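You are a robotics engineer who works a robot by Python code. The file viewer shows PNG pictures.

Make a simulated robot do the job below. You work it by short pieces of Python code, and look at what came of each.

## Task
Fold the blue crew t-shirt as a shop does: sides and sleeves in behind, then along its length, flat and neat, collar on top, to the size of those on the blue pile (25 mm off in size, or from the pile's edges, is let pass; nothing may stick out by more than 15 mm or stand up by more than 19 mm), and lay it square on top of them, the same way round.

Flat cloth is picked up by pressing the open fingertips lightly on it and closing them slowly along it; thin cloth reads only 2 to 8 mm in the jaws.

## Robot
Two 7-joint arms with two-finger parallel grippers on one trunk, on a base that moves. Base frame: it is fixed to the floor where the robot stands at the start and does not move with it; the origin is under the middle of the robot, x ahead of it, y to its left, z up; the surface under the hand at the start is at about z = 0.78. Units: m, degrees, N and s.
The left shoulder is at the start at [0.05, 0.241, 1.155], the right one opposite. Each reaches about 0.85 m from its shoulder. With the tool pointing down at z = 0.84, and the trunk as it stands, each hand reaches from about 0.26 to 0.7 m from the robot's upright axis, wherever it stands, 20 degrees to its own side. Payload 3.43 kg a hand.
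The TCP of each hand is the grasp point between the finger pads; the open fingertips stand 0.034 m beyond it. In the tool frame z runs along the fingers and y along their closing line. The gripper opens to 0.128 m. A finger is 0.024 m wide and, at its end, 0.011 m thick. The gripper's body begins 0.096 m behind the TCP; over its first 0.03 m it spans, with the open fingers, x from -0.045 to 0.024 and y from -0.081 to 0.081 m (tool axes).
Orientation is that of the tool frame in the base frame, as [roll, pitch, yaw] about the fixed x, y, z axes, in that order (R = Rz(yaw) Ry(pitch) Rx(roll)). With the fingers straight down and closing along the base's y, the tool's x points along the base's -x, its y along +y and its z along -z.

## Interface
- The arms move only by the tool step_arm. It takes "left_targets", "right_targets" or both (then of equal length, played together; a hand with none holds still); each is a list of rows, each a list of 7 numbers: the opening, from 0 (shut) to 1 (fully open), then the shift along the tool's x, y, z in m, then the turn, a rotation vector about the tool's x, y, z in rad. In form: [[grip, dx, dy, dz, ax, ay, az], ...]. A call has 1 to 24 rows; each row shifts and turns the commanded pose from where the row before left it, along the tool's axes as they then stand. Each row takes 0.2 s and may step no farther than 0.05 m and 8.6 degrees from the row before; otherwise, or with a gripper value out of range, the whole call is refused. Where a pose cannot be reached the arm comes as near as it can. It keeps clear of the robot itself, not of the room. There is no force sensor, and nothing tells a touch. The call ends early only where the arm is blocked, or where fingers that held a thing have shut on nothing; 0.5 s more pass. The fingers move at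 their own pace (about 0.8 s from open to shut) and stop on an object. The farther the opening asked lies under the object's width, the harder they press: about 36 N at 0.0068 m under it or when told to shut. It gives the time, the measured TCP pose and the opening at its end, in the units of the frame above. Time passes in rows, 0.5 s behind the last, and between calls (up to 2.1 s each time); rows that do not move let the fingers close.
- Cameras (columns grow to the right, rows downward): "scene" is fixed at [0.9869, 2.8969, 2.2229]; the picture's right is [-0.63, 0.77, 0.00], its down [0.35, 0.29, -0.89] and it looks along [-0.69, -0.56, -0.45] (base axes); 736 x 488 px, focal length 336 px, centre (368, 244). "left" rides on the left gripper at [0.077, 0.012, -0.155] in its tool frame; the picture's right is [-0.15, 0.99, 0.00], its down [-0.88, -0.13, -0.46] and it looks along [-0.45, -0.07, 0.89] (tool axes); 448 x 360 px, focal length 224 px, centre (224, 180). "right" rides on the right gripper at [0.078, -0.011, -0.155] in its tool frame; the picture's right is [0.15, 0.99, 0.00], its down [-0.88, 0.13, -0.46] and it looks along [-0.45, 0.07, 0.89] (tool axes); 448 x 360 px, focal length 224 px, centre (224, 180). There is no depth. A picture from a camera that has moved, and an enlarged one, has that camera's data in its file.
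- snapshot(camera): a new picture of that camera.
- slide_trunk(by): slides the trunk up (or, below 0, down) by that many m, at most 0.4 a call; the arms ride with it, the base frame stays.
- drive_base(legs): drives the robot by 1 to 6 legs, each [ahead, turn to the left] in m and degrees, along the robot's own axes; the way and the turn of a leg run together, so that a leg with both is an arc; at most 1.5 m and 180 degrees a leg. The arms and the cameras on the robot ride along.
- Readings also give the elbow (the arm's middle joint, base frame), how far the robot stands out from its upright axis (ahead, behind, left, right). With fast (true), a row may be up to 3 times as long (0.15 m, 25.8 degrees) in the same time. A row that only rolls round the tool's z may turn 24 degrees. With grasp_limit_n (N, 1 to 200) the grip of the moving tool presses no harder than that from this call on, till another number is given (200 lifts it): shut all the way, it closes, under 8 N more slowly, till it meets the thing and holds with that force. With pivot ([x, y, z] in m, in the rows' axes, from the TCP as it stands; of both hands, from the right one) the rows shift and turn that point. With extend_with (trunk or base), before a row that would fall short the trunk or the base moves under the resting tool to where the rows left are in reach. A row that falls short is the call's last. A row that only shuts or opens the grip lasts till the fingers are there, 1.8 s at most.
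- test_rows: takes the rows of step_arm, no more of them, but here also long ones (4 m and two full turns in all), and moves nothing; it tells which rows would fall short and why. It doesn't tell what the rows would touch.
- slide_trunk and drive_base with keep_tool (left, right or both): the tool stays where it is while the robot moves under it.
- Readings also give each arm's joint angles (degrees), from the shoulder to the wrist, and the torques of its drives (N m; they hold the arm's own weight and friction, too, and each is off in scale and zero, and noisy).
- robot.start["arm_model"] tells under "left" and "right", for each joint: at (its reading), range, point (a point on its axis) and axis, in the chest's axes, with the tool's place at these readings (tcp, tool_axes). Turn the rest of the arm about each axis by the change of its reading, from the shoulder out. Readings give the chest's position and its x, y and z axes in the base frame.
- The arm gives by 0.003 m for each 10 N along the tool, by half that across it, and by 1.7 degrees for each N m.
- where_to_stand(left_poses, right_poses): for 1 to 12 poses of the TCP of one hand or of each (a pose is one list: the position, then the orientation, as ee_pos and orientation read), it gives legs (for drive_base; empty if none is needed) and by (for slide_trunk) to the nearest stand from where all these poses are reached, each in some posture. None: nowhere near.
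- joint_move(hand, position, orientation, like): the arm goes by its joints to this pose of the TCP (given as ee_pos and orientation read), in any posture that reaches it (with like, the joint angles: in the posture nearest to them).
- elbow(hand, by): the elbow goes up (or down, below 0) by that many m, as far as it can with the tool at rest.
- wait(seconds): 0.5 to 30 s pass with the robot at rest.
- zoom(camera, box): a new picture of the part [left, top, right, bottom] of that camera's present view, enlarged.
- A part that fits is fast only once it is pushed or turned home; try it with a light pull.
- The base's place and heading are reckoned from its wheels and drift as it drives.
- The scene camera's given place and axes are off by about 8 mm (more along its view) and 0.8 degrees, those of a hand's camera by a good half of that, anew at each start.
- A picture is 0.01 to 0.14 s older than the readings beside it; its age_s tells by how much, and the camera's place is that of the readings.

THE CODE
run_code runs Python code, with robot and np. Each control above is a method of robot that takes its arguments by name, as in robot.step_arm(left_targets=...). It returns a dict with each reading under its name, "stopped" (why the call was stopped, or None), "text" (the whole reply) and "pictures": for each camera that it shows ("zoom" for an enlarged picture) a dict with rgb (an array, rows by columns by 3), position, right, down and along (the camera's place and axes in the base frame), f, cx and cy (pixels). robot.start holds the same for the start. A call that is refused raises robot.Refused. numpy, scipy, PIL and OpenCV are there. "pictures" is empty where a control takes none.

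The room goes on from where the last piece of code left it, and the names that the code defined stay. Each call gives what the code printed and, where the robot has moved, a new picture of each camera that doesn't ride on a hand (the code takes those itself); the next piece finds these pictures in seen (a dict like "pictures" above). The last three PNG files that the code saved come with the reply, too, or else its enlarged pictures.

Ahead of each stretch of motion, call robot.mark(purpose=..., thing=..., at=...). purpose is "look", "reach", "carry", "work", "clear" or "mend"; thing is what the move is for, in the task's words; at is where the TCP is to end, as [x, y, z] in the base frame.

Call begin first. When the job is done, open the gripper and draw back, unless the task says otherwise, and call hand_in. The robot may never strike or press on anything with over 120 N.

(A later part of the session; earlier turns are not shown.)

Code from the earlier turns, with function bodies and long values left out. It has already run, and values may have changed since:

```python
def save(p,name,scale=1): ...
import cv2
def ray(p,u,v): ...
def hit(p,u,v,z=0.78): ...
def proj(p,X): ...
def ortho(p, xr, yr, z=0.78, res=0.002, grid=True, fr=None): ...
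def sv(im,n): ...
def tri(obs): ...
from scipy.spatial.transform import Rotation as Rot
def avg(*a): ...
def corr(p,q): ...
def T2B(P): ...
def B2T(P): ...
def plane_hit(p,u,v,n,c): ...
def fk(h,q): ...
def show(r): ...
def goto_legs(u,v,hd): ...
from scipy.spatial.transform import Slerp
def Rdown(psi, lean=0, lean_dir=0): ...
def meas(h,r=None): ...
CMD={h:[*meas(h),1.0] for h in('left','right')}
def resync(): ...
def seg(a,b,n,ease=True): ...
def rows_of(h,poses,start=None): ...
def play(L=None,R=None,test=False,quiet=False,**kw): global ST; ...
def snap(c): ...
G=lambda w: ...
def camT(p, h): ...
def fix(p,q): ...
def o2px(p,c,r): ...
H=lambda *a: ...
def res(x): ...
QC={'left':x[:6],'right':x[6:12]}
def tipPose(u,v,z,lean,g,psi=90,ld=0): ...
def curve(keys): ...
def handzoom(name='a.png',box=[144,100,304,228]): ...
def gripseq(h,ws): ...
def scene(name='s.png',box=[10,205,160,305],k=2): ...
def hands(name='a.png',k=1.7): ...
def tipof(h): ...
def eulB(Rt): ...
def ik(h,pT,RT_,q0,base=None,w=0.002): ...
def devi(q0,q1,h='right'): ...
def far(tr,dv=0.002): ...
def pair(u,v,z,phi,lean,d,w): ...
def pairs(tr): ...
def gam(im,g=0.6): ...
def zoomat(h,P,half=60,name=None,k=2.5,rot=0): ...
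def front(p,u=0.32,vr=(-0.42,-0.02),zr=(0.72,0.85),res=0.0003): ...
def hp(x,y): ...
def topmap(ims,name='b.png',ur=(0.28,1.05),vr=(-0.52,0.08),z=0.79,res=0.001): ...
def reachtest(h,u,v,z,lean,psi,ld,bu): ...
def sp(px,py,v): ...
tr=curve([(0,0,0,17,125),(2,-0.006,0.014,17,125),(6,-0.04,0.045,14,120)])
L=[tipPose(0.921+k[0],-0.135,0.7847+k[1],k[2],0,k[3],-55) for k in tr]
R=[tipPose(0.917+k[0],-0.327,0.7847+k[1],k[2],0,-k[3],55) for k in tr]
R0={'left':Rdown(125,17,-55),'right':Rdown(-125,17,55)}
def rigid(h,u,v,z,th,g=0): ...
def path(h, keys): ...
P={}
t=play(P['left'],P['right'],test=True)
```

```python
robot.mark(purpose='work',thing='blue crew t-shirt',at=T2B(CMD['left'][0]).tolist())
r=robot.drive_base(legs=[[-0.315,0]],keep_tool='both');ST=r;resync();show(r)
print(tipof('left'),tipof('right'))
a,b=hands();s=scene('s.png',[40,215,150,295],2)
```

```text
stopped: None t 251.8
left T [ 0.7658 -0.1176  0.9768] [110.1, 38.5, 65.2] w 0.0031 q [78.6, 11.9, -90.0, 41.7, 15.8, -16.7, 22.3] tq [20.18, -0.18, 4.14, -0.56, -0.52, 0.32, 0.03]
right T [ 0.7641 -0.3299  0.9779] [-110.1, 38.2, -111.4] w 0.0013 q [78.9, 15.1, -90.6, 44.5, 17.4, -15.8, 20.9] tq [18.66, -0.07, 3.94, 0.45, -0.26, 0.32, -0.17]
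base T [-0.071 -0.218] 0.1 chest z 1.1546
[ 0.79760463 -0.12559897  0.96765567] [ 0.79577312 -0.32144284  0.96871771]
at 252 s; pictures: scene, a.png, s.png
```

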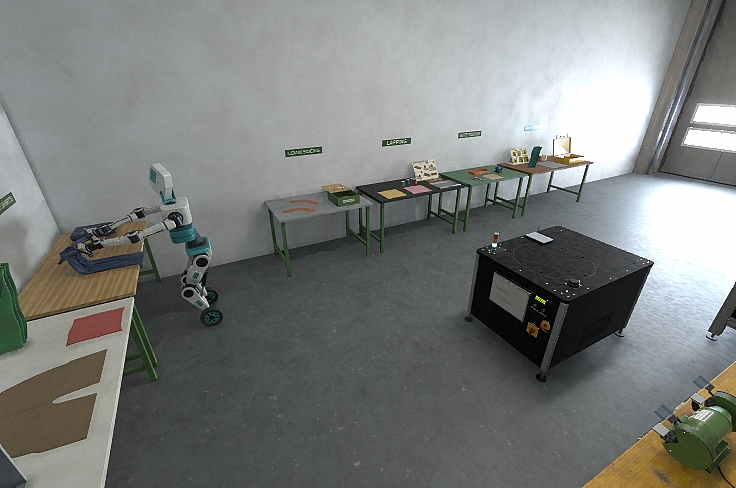

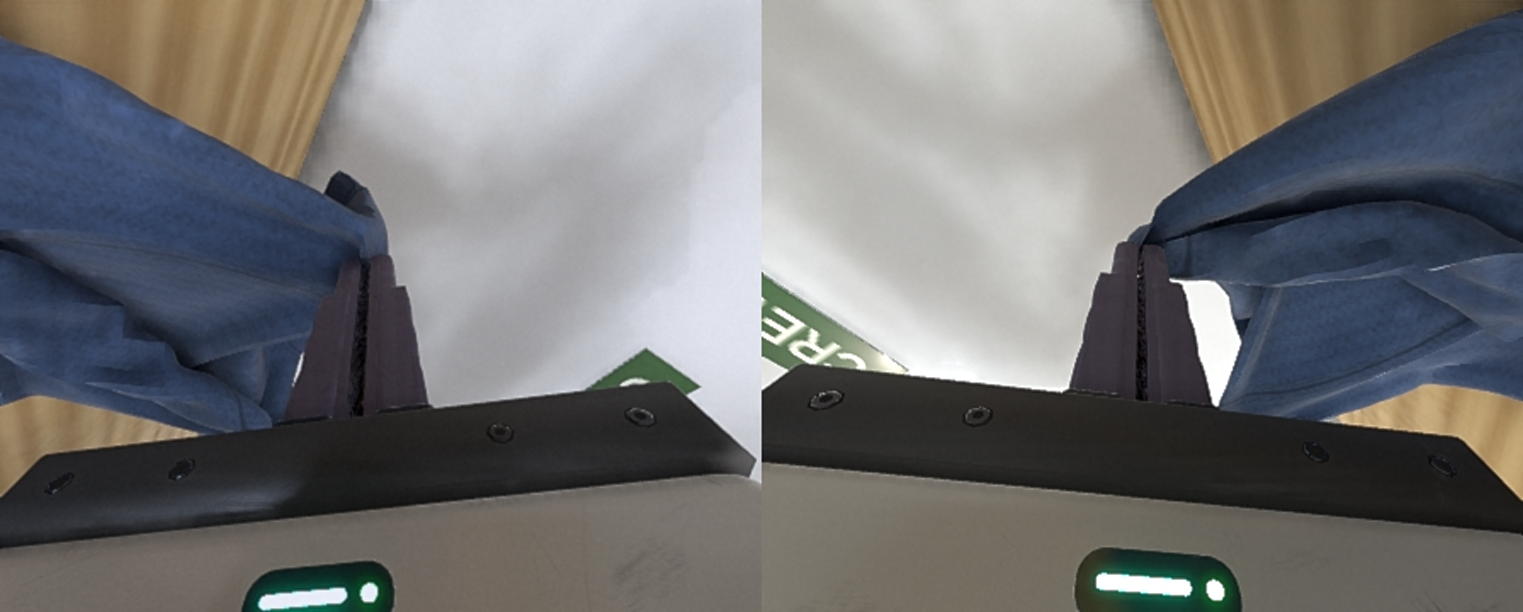

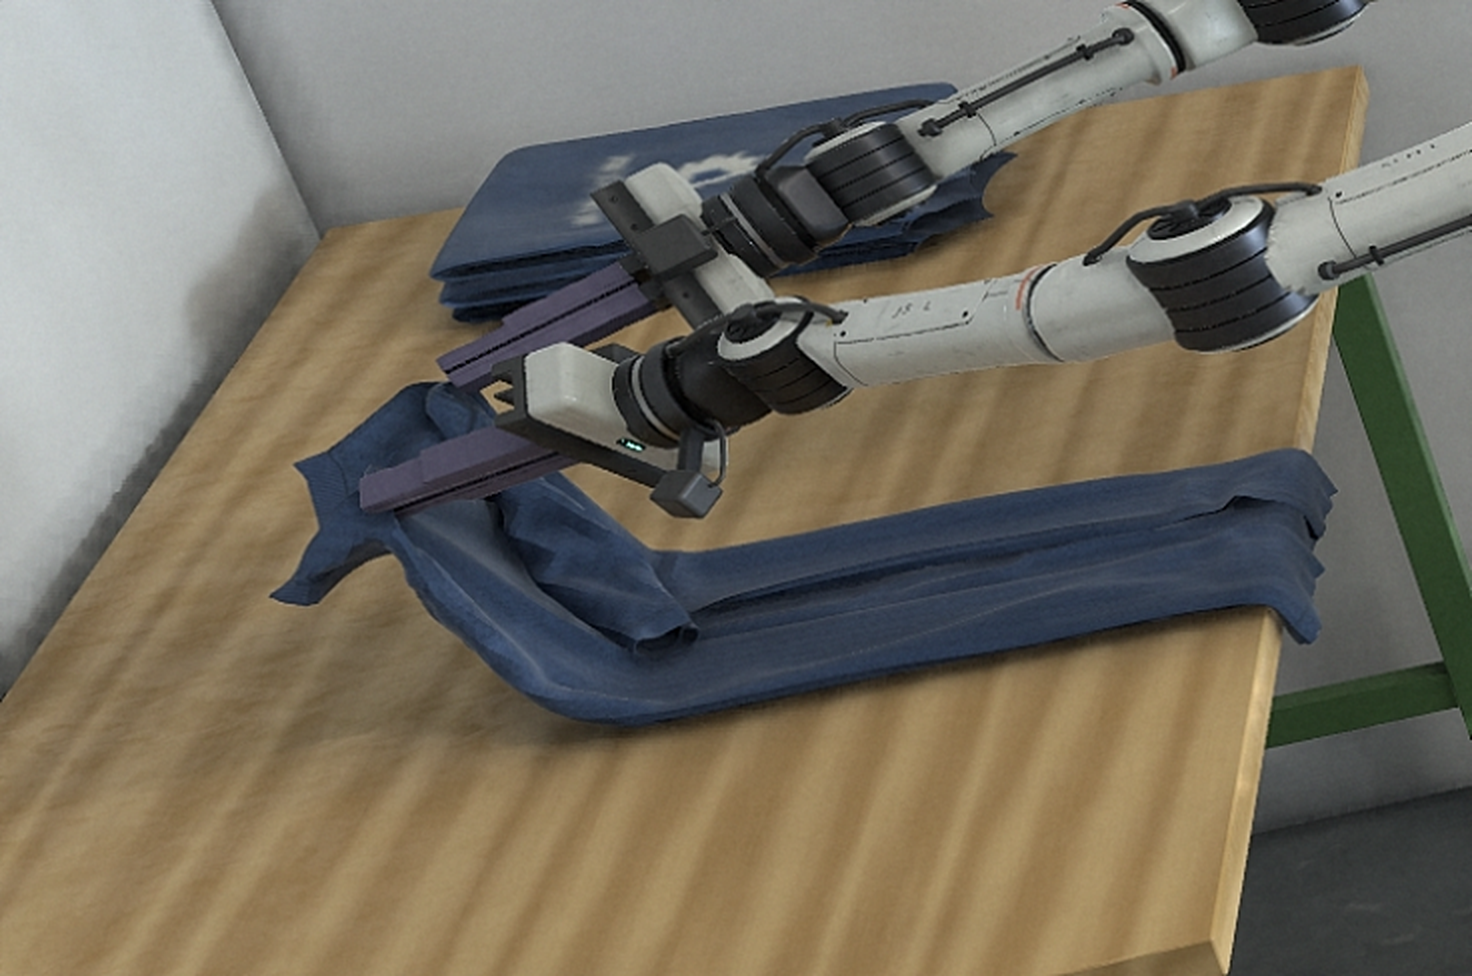

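```python
def gp(h,u,v,z,lean,yaw,roll,g=0):
    sg=1 if h=='left' else -1
    Rr=Rdown(sg*(90-yaw),lean,-sg*yaw)@Rot.from_rotvec([0,0,-sg*np.radians(roll)]).as_matrix()
    return [np.array([u,v,z])-0.034*Rr[:,2],Rr,g]
for h in CMD: print(np.degrees(Rot.from_matrix(rigid(h,0,0,0,82)[1]@gp(h,0,0,0,92,14,34)[1].T).magnitude()))
P={}
for h,v,du in (('left',-0.133,0),('right',-0.329,-0.003)):
    P[h]=path(h,[(0,CMD[h]),(7,gp(h,0.73+du,v,1.035,90,14,32))])
t=play(P['left'],P['right'],test=True)
if 'every row' in t['text']:
    robot.mark(purpose='work',thing='blue crew t-shirt',at=T2B([0.31,-0.125,0.806]).tolist())
    r=play(P['left'],P['right'])
    if min(r['left_grip_width'],r['right_grip_width'])>0.0007 and not r['stopped']:
        r=robot.drive_base(legs=[[-0.165,0]]);ST=r;resync();show(r)
        P={}
        for h,v,du in (('left',-0.133,0),('right',-0.329,-0.003)):
            P[h]=path(h,[(0,CMD[h]),(5,gp(h,0.495+du,v,0.995,96,16,28)),(10,gp(h,0.425+du,v,0.925,96,18,23)),(15,gp(h,0.375+du,v,0.86,94,20,18))])
        t=play(P['left'],P['right'],test=True)
        if 'every row' in t['text']: r=play(P['left'],P['right'])
    a,b=hands();s=scene('s.png',[65,215,175,295],2)
```

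```text
1.7494906235166034
1.7494906235166034
every row is in reach
stopped: None t 254.1
left T [ 0.6967 -0.1249  1.0351] [89.9, 32.1, 52.3] w 0.0031 q [66.3, 24.5, -73.3, 73.9, -22.9, -32.0, 32.6] tq [17.88, 0.76, 5.95, 1.77, -0.7, 0.06, -0.04]
right T [ 0.6939 -0.3371  1.0352] [-90.2, 32.3, -99.7] w 0.0013 q [64.5, 28.7, -70.6, 76.8, -21.4, -30.3, 30.4] tq [16.66, 0.32, 6.4, 2.04, -0.66, 0.19, -0.16]
base T [-0.071 -0.218] 0.1 chest z 1.1546
left err mm [-0.3 -0.2  0.1] deg [-0.1 -0.1 -0.1]
right err mm [-0.1  0.1  0.2] deg [ 0.3  0.2 -0.1]
stopped: None t 256.0
left T [ 0.5352 -0.1251  1.035 ] [89.9, 32.1, 52.3] w 0.0031 q [66.3, 24.5, -73.3, 73.9, -22.8, -32.0, 32.5] tq [17.6, -0.1, 5.93, 1.54, -0.87, 0.1, 0.04]
right T [ 0.5322 -0.3373  1.0348] [-90.1, 32.3, -99.7] w 0.0013 q [64.4, 28.7, -70.6, 76.7, -21.5, -30.2, 30.5] tq [16.38, 0.73, 6.22, 2.64, -0.59, 0.09, -0.15]
base T [-0.233 -0.216] 0.1 chest z 1.1546
every row is in reach
stopped: None t 259.5
left T [ 0.3422 -0.1213  0.8572] [85.6, 18.1, 45.0] w 0.0031 q [35.1, 37.3, -77.7, 94.8, -70.9, -45.0, 48.5] tq [11.12, 1.51, 4.53, 3.45, -0.76, -0.39, -0.06]
right T [ 0.3394 -0.3412  0.8581] [-85.8, 18.2, -92.3] w 0.0013 q [29.8, 40.8, -70.8, 96.8, -74.3, -40.9, 50.1] tq [10.74, 2.97, 4.26, 4.0, -0.51, -0.47, -0.22]
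base T [-0.233 -0.216] 0.1 chest z 1.1544
left err mm [-1.   0.1 -0.4] deg [-0.2 -0.1 -0.1]
right err mm [-0.7 -0.6  0.5] deg [ 0.2  0.1 -0.1]
at 260 s; pictures: scene, a.png, s.png
```

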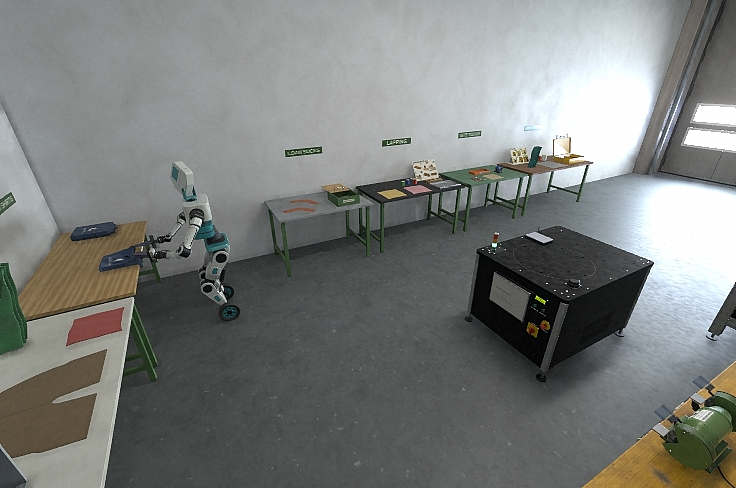

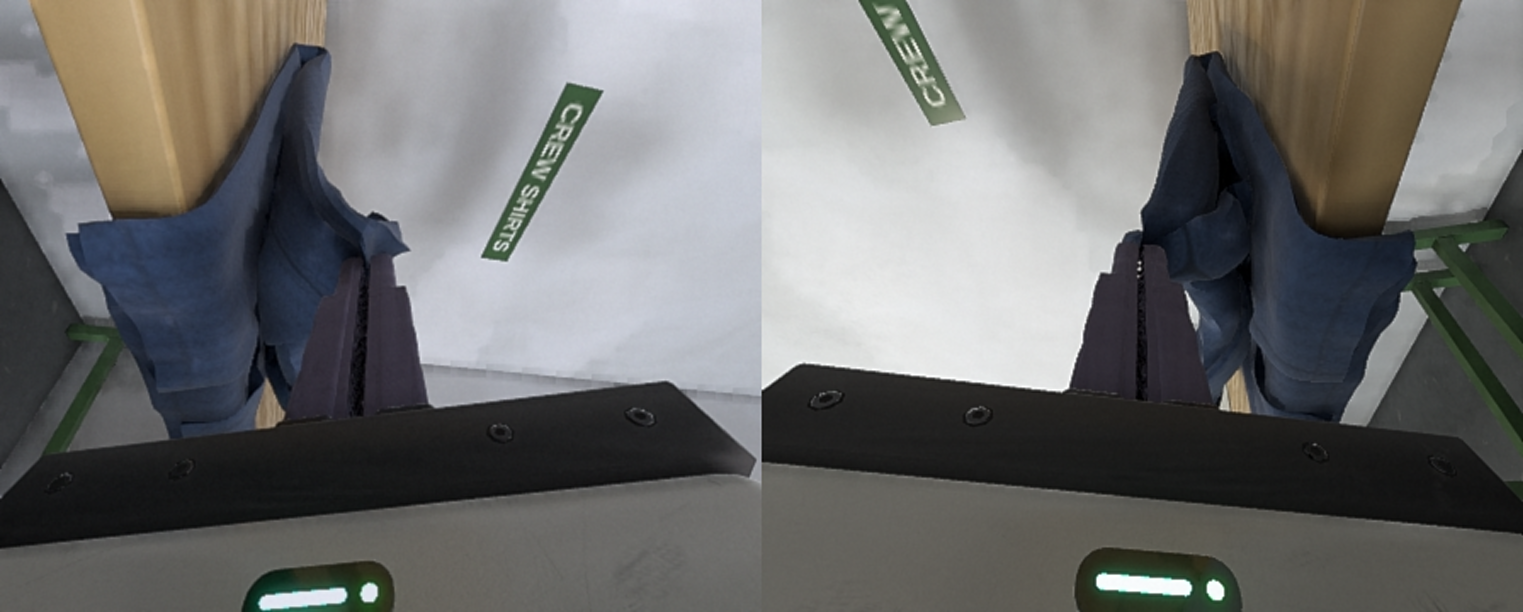

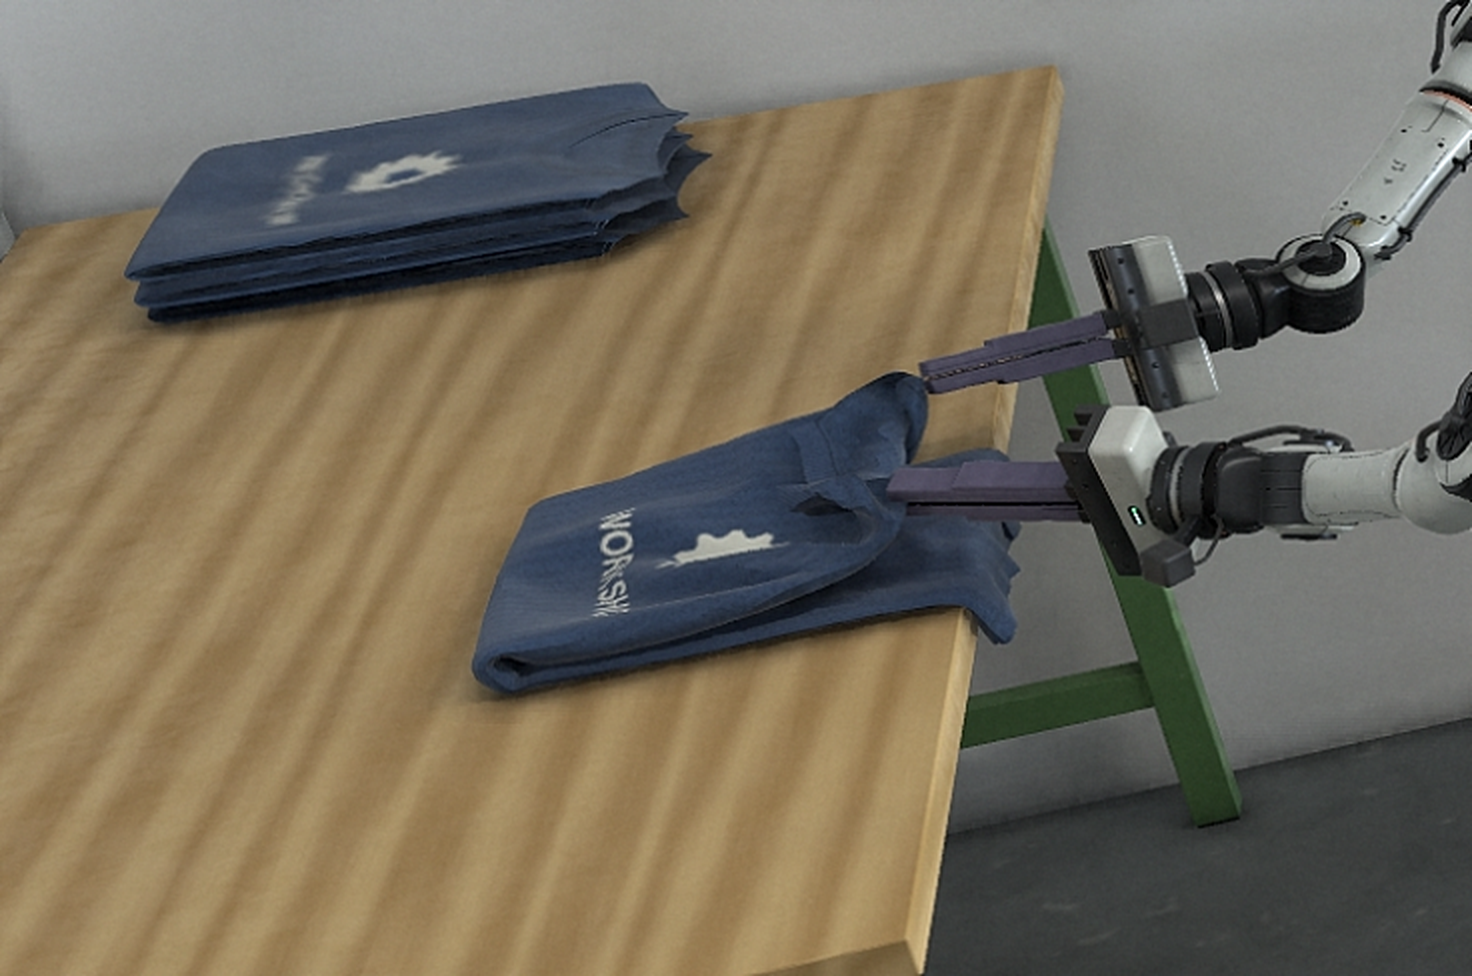

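```python
print('fold near', sp(472,662,-0.097), sp(500,696,-0.097), 'fold far', sp(528,508,-0.36),'edge',sp(968,608,-0.093),'hem',sp(1000,642,-0.097))
s2=scene('s.png',[96,238,146,272],2)
sv(gam(ortho(s2,(0.25,0.7),(-0.42,-0.04),z=0.812,res=0.0006,fr=T2B),0.7),'b.png')
sv(np.vstack([front(a,0.40,vr=(-0.42,-0.02),zr=(0.74,0.90)),front(b,0.40,vr=(-0.42,-0.02),zr=(0.74,0.90))]),'a.png')
```

```text
fold near [ 0.6192 -0.097   0.8177] [ 0.6123 -0.097   0.7889] fold far [ 0.6244 -0.36    0.8103] edge [ 0.3414 -0.093   0.7844] hem [ 0.331  -0.097   0.7516]
at 260 s; pictures: s.png, b.png, a.png
```

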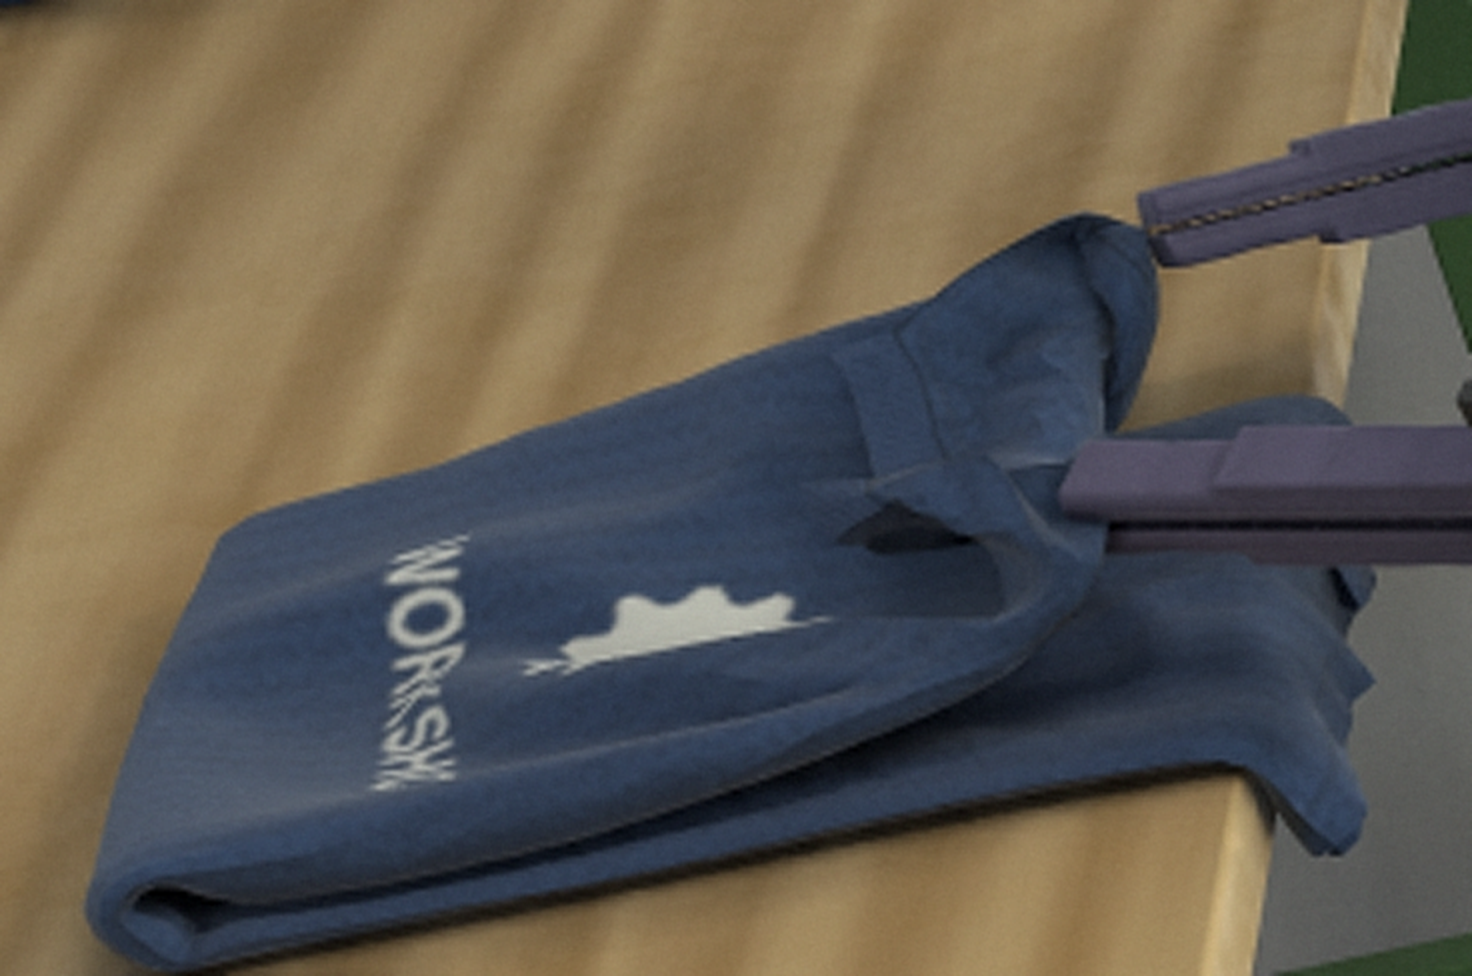

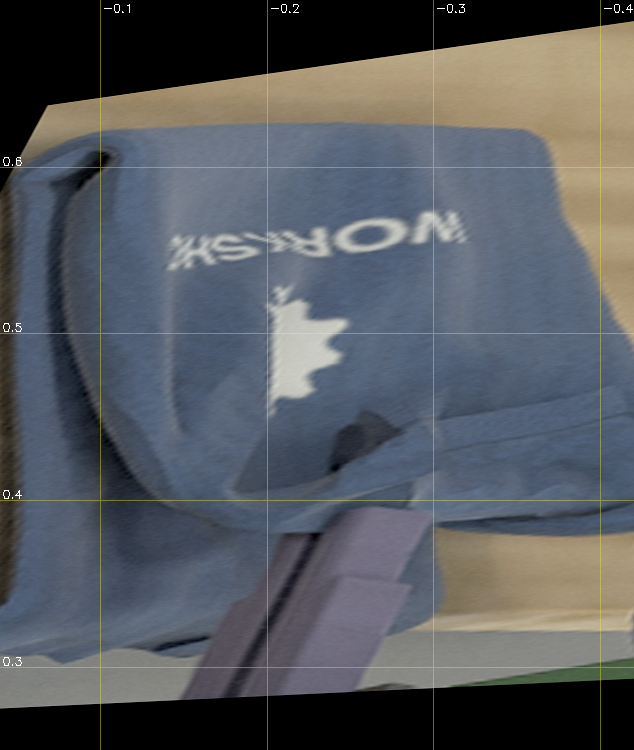

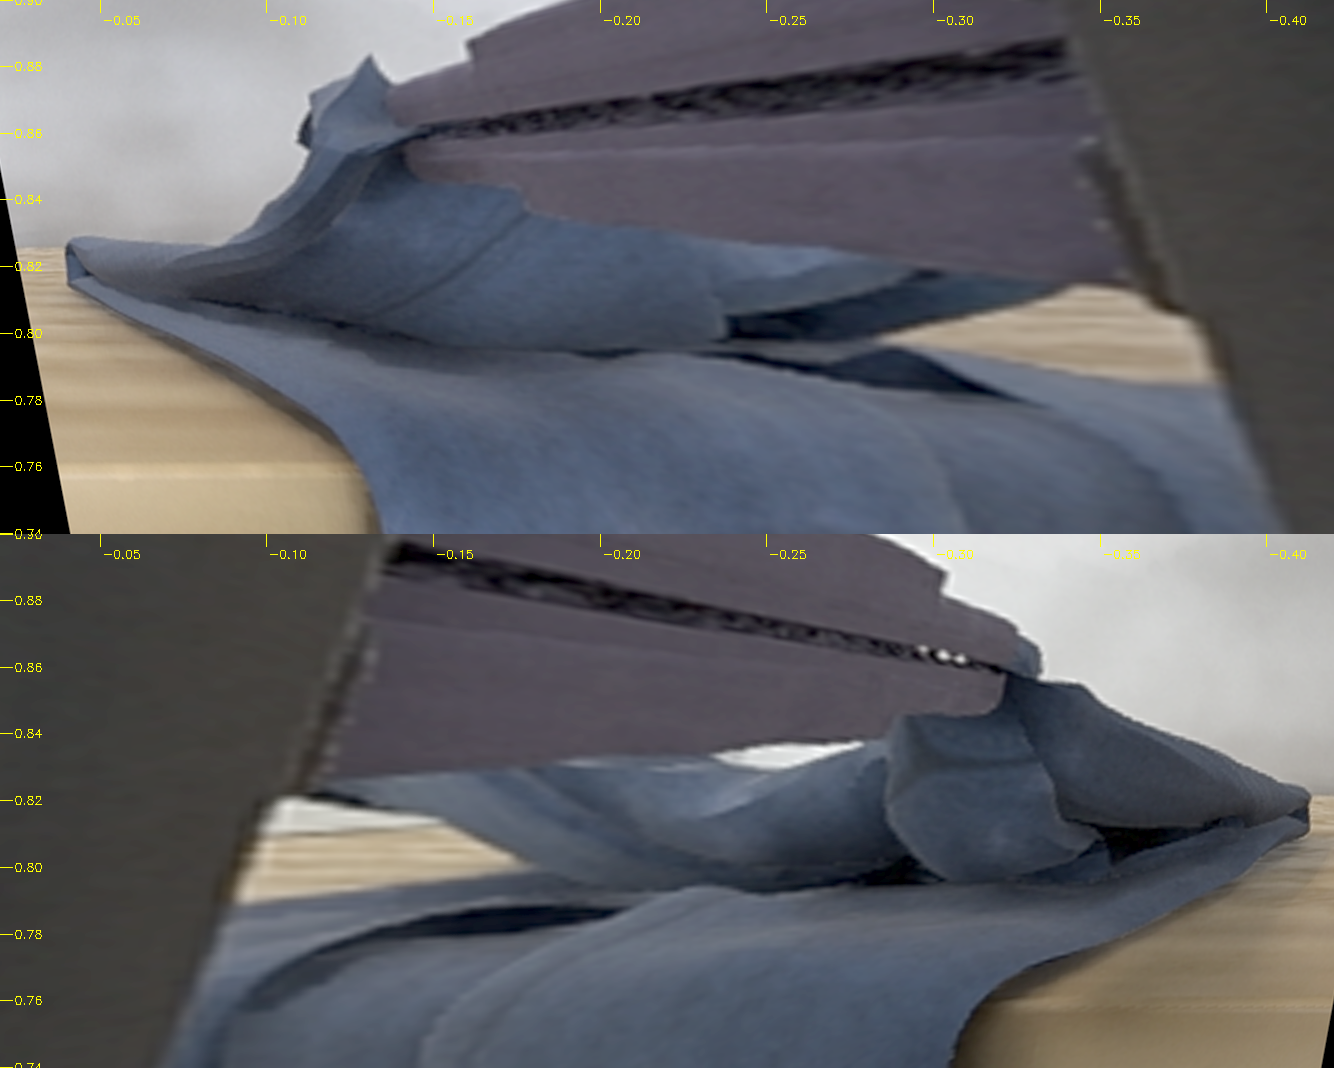

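```python
P={};Q={}
for h,v,du,sg in (('left',-0.132,0,1),('right',-0.331,-0.003,-1)):
    P[h]=path(h,[(0,CMD[h]),(3,gp(h,0.352+du,v,0.834,94,20,13)),(7,gp(h,0.336+du,v,0.811,94,20,6))])
t=play(P['left'],P['right'],test=True)
if 'every row' in t['text']:
    robot.mark(purpose='work',thing='blue crew t-shirt',at=T2B(P['left'][-1][0]).tolist())
    r=play(P['left'],P['right'])
    a,b=hands();s2=scene('s.png',[96,238,152,276],2)
```

```text
every row is in reach
stopped: None t 262.0
left T [ 0.3038 -0.1208  0.809 ] [86.0, 5.9, 46.2] w 0.0031 q [31.1, 36.4, -82.8, 91.7, -78.3, -51.4, 42.2] tq [9.13, 1.69, 3.93, 3.47, -0.77, -0.46, -0.04]
right T [ 0.3002 -0.3423  0.8086] [-86.0, 6.2, -93.0] w 0.0013 q [24.8, 40.1, -74.5, 93.1, -84.5, -46.6, 45.9] tq [8.67, 2.67, 3.65, 4.36, -0.67, -0.69, -0.15]
base T [-0.233 -0.216] 0.1 chest z 1.155
left err mm [-0.4 -0.4  0.4] deg [ 0.1 -0.   0.1]
right err mm [-0.9  0.3 -0. ] deg [0.2 0.1 0.1]
at 263 s; pictures: scene, a.png, s.png
```

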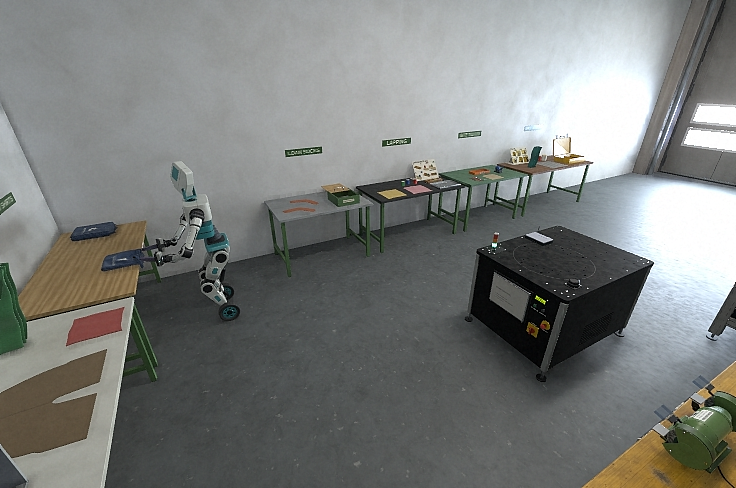

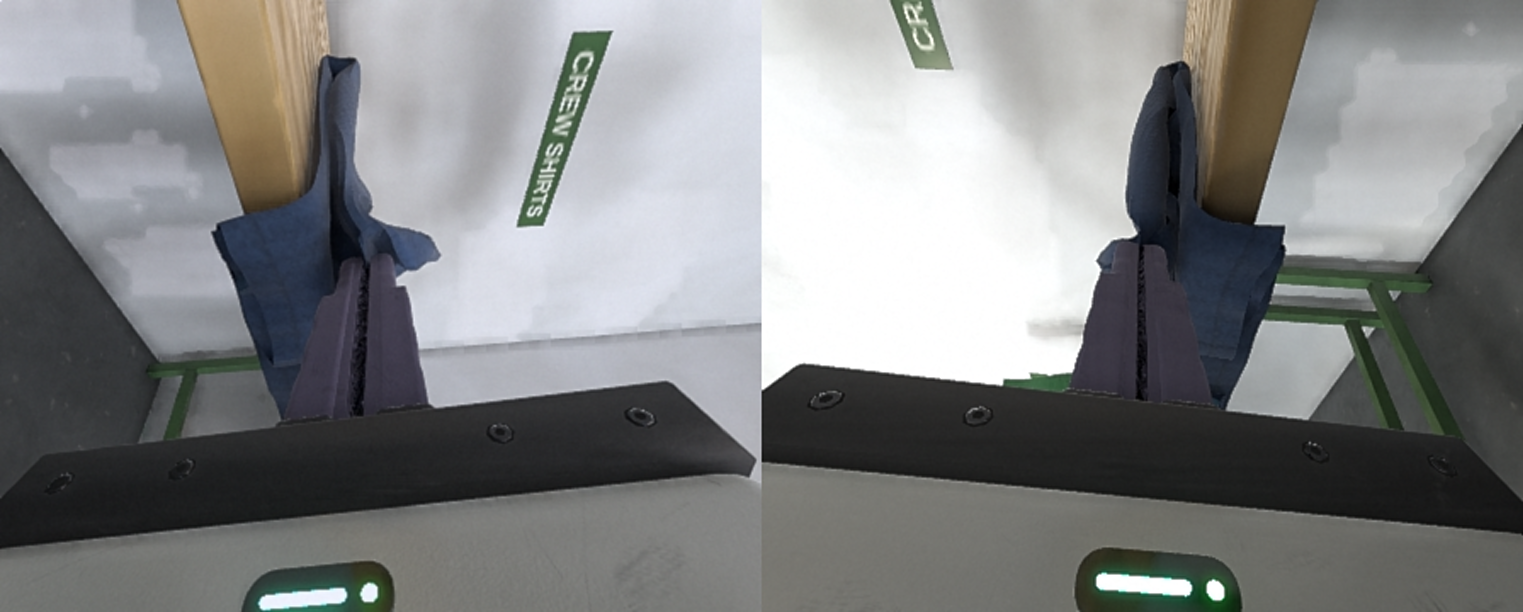

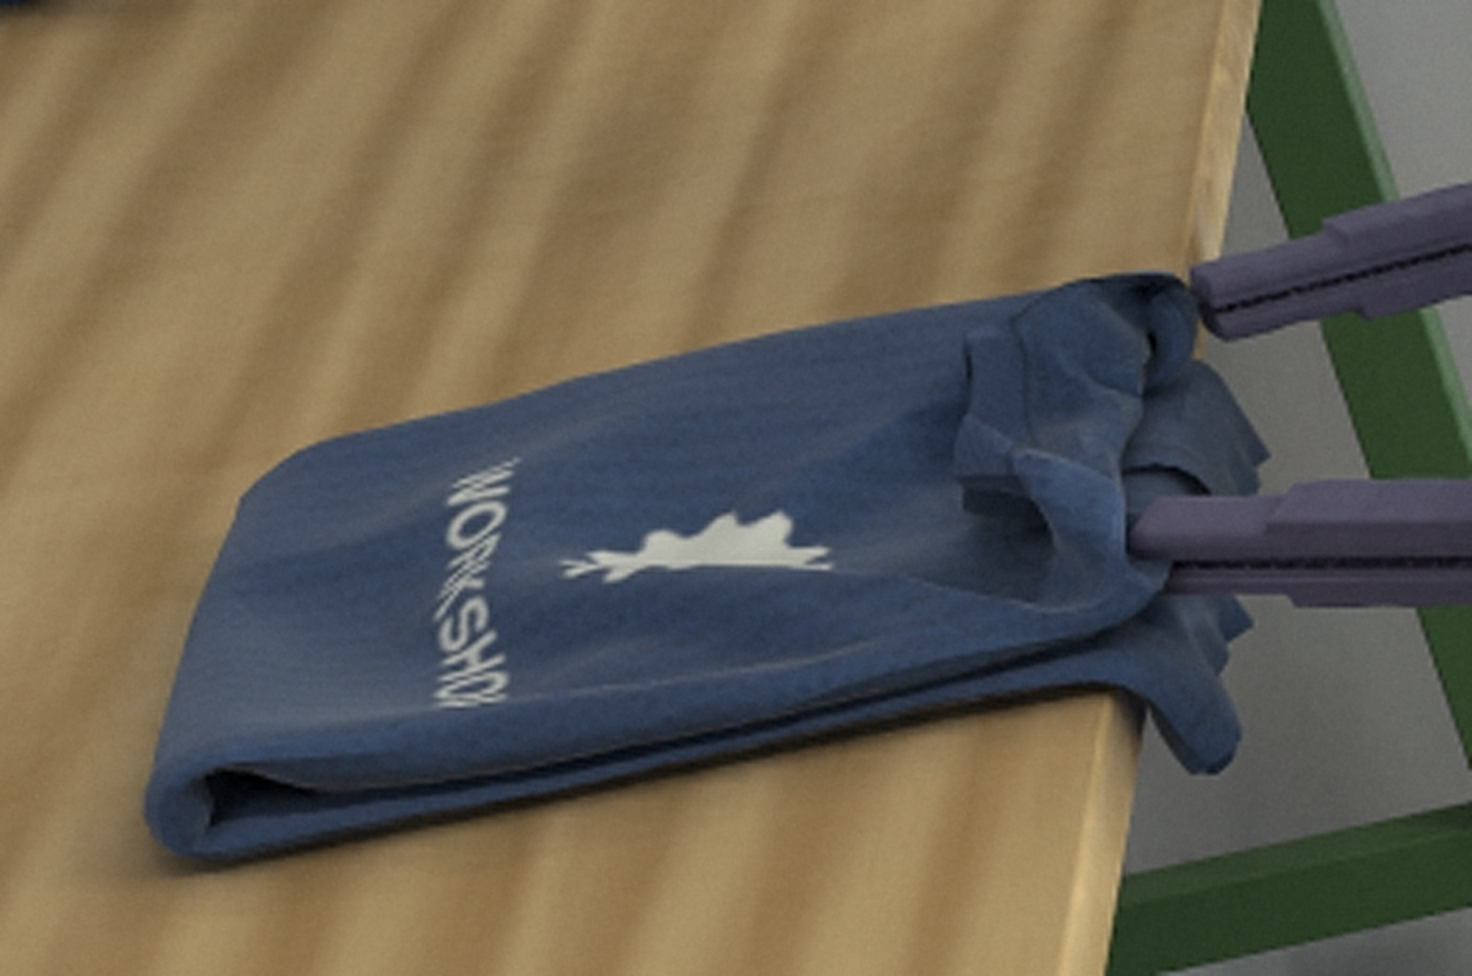

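```python
s=s2
print('fold near', sp(147,810,-0.097),'edge',sp(1118,693,-0.093),'hem',sp(1200,772,-0.097),sp(1240,735,-0.11))
P={}
for h,v,du,sg in (('left',-0.132,0,1),('right',-0.331,-0.003,-1)):
    P[h]=path(h,[(0,CMD[h]),(1,gp(h,0.336+du,v,0.812,94,20,6,G(0.012))),(3,gp(h,0.336+du,v,0.813,94,20,6,G(0.014))),(6,gp(h,0.305+du,v+sg*0.005,0.82,90,20,4,G(0.016))),(10,gp(h,0.30,v+sg*0.01,0.885,70,14,0,G(0.016))),(17,gp(h,0.385,v+sg*0.01,0.915,30,4,0,G(0.016)))])
t=play(P['left'],P['right'],test=True)
if 'every row' in t['text']:
    robot.mark(purpose='clear',thing='blue crew t-shirt',at=T2B(P['left'][-1][0]).tolist())
    r=play(P['left'],P['right'])
    a,b=hands();topmap([a,b],ur=(0.26,0.68),vr=(-0.43,-0.03),res=0.0006,z=0.805);s=scene('s.png',[96,238,152,276],2)
```

```text
fold near [ 0.603  -0.097   0.8104] edge [ 0.3428 -0.093   0.7834] hem [ 0.3291 -0.097   0.7467] [ 0.3171 -0.11    0.7511]
every row is in reach
stopped: None t 266.8
left T [ 0.3672 -0.1209  0.9449] [150.1, -0.2, 62.3] w 0.0161 q [70.7, 23.3, -64.4, 91.5, 47.1, -90.1, -36.8] tq [15.34, 0.49, 5.19, 1.42, -0.62, 0.52, 0.07]
right T [ 0.3673 -0.3426  0.9449] [-150.1, 0.1, -109.5] w 0.0165 q [69.6, 28.1, -62.8, 94.0, 48.4, -89.4, -38.7] tq [14.91, 0.86, 5.58, 1.98, -0.42, 0.51, -0.08]
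base T [-0.233 -0.216] 0.1 chest z 1.154
left err mm [-0.9 -0.   0.5] deg [ 0.2  0.1 -0.2]
right err mm [-0.7 -0.4  0.5] deg [0.1 0.1 0. ]
at 267 s; pictures: scene, a.png, b.png, s.png
```

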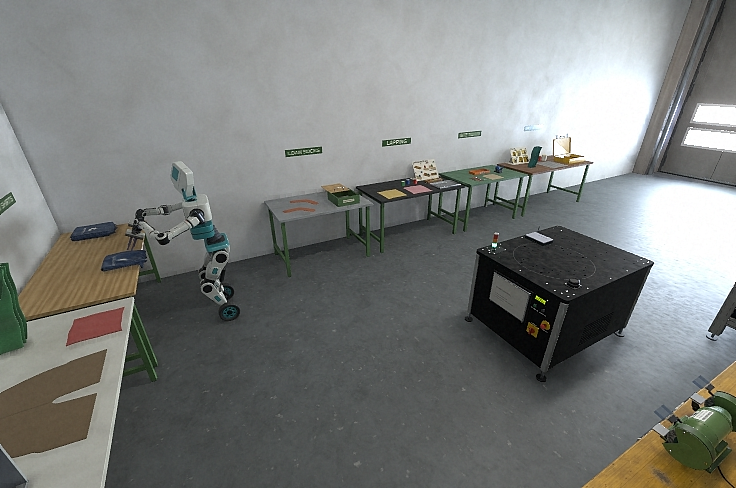

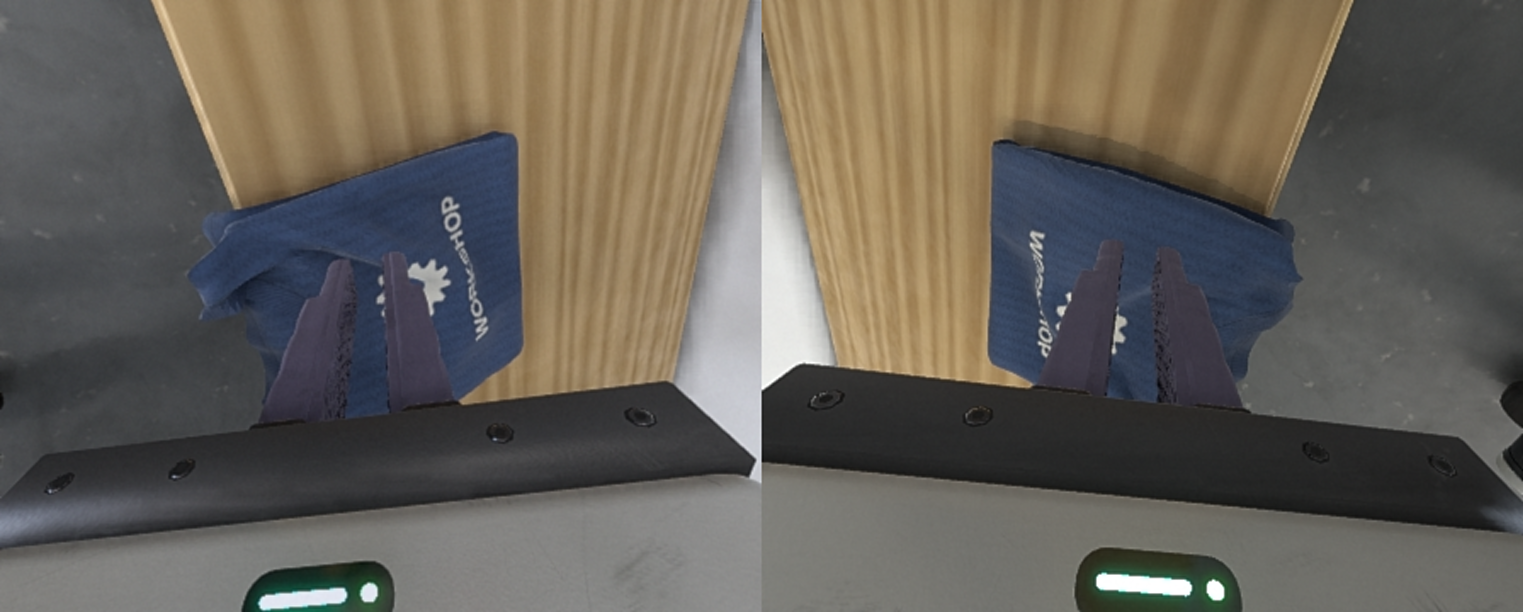

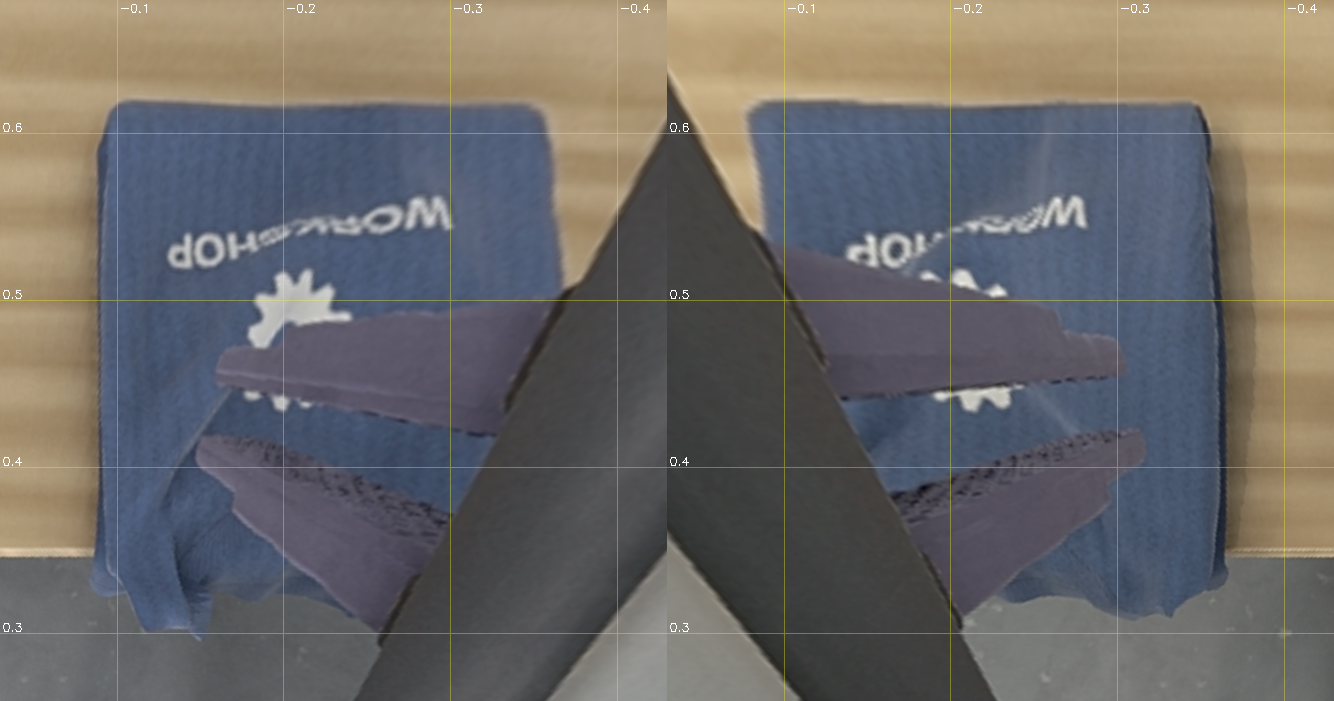

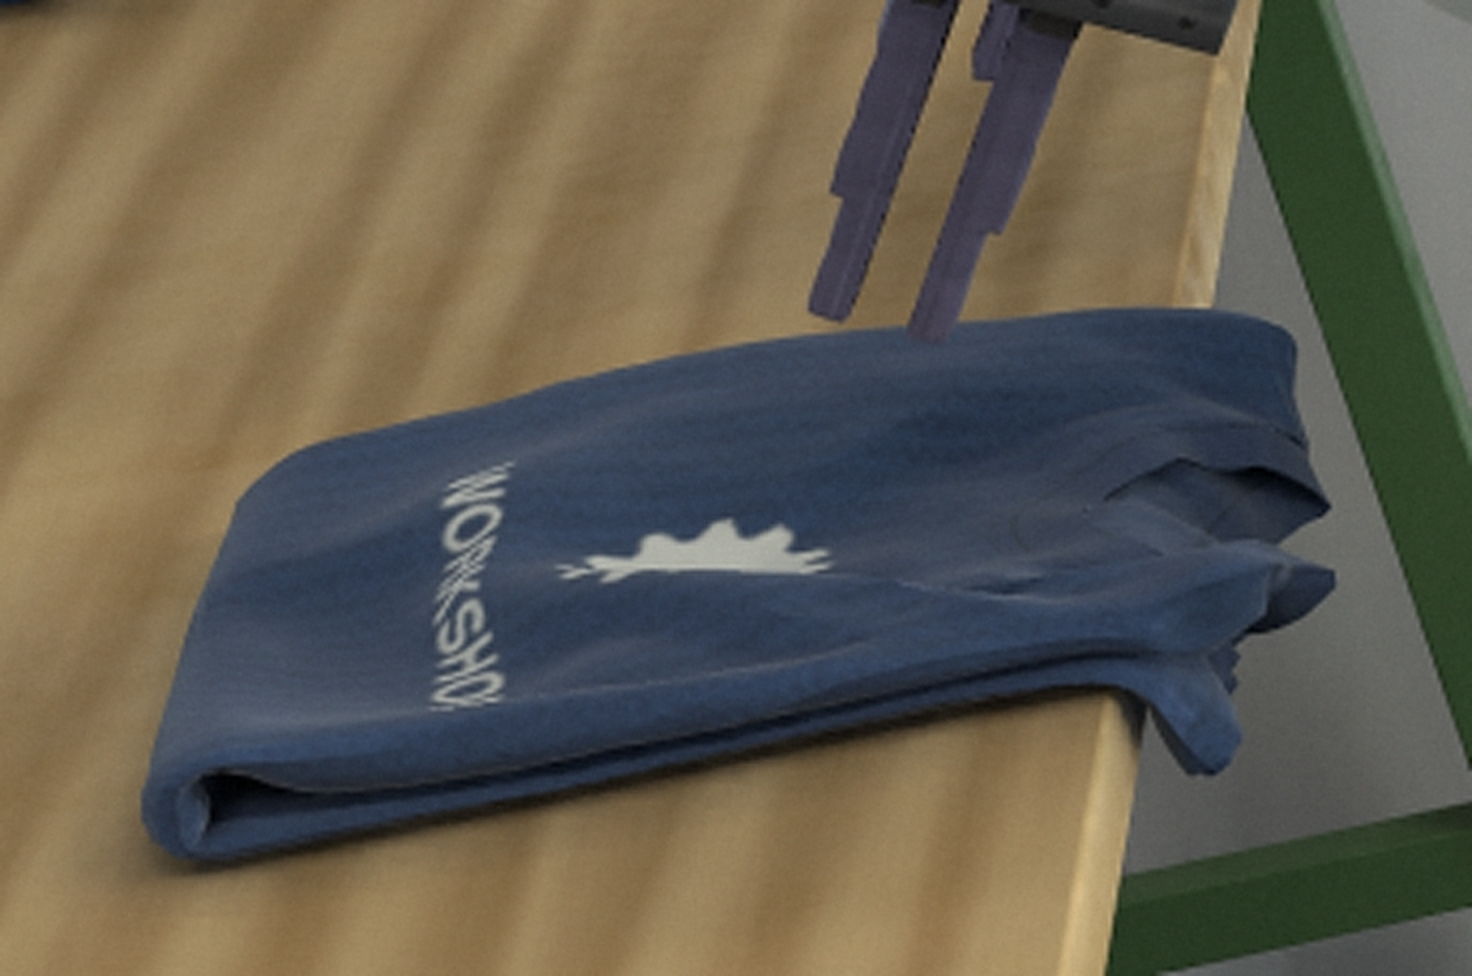

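```python
za=fix(robot.zoom(camera='left',box=[90,70,330,262])['pictures']['zoom'],QC['left'])
zb=fix(robot.zoom(camera='right',box=[110,70,350,262])['pictures']['zoom'],QC['right'])
z1=zoomat('left',[0.33,-0.14,0.80],half=45)
z2=zoomat('right',[0.33,-0.31,0.80],half=45)
sv(cv2.resize(gam(np.hstack([za['rgb'],zb['rgb']]),0.6),None,fx=1.7,fy=1.7,interpolation=cv2.INTER_CUBIC),'a.png')
sv(cv2.resize(gam(np.hstack([z1['rgb'],z2['rgb']]),0.6),None,fx=1.7,fy=1.7,interpolation=cv2.INTER_CUBIC),'b.png')
s3=scene('s.png',[124,245,152,271],2)
print('fold near top',sp(185,765,-0.10),sp(430,700,-0.11),'far sil',[sp(x,y,-0.345) for x,y in [(320,442),(500,403),(600,372),(800,337),(1000,320),(1180,308),(1290,340)]],'ridge',sp(830,572,-0.17),sp(1050,598,-0.135),sp(1250,540,-0.13))
```

```text
fold near top [ 0.5899 -0.1     0.8219] [ 0.5251 -0.11    0.8228] far sil [array([ 0.5837, -0.345 ,  0.8213]), array([ 0.5314, -0.345 ,  0.823 ]), array([ 0.5011, -0.345 ,  0.8275]), array([ 0.4425, -0.345 ,  0.8264]), array([ 0.3848, -0.345 ,  0.8185]), array([ 0.3323, -0.345 ,  0.8101]), array([ 0.3038, -0.345 ,  0.79  ])] ridge [ 0.4226 -0.17    0.8132] [ 0.3596 -0.135   0.8035] [ 0.2991 -0.13    0.8121]
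at 267 s; pictures: a.png, b.png, s.png
```

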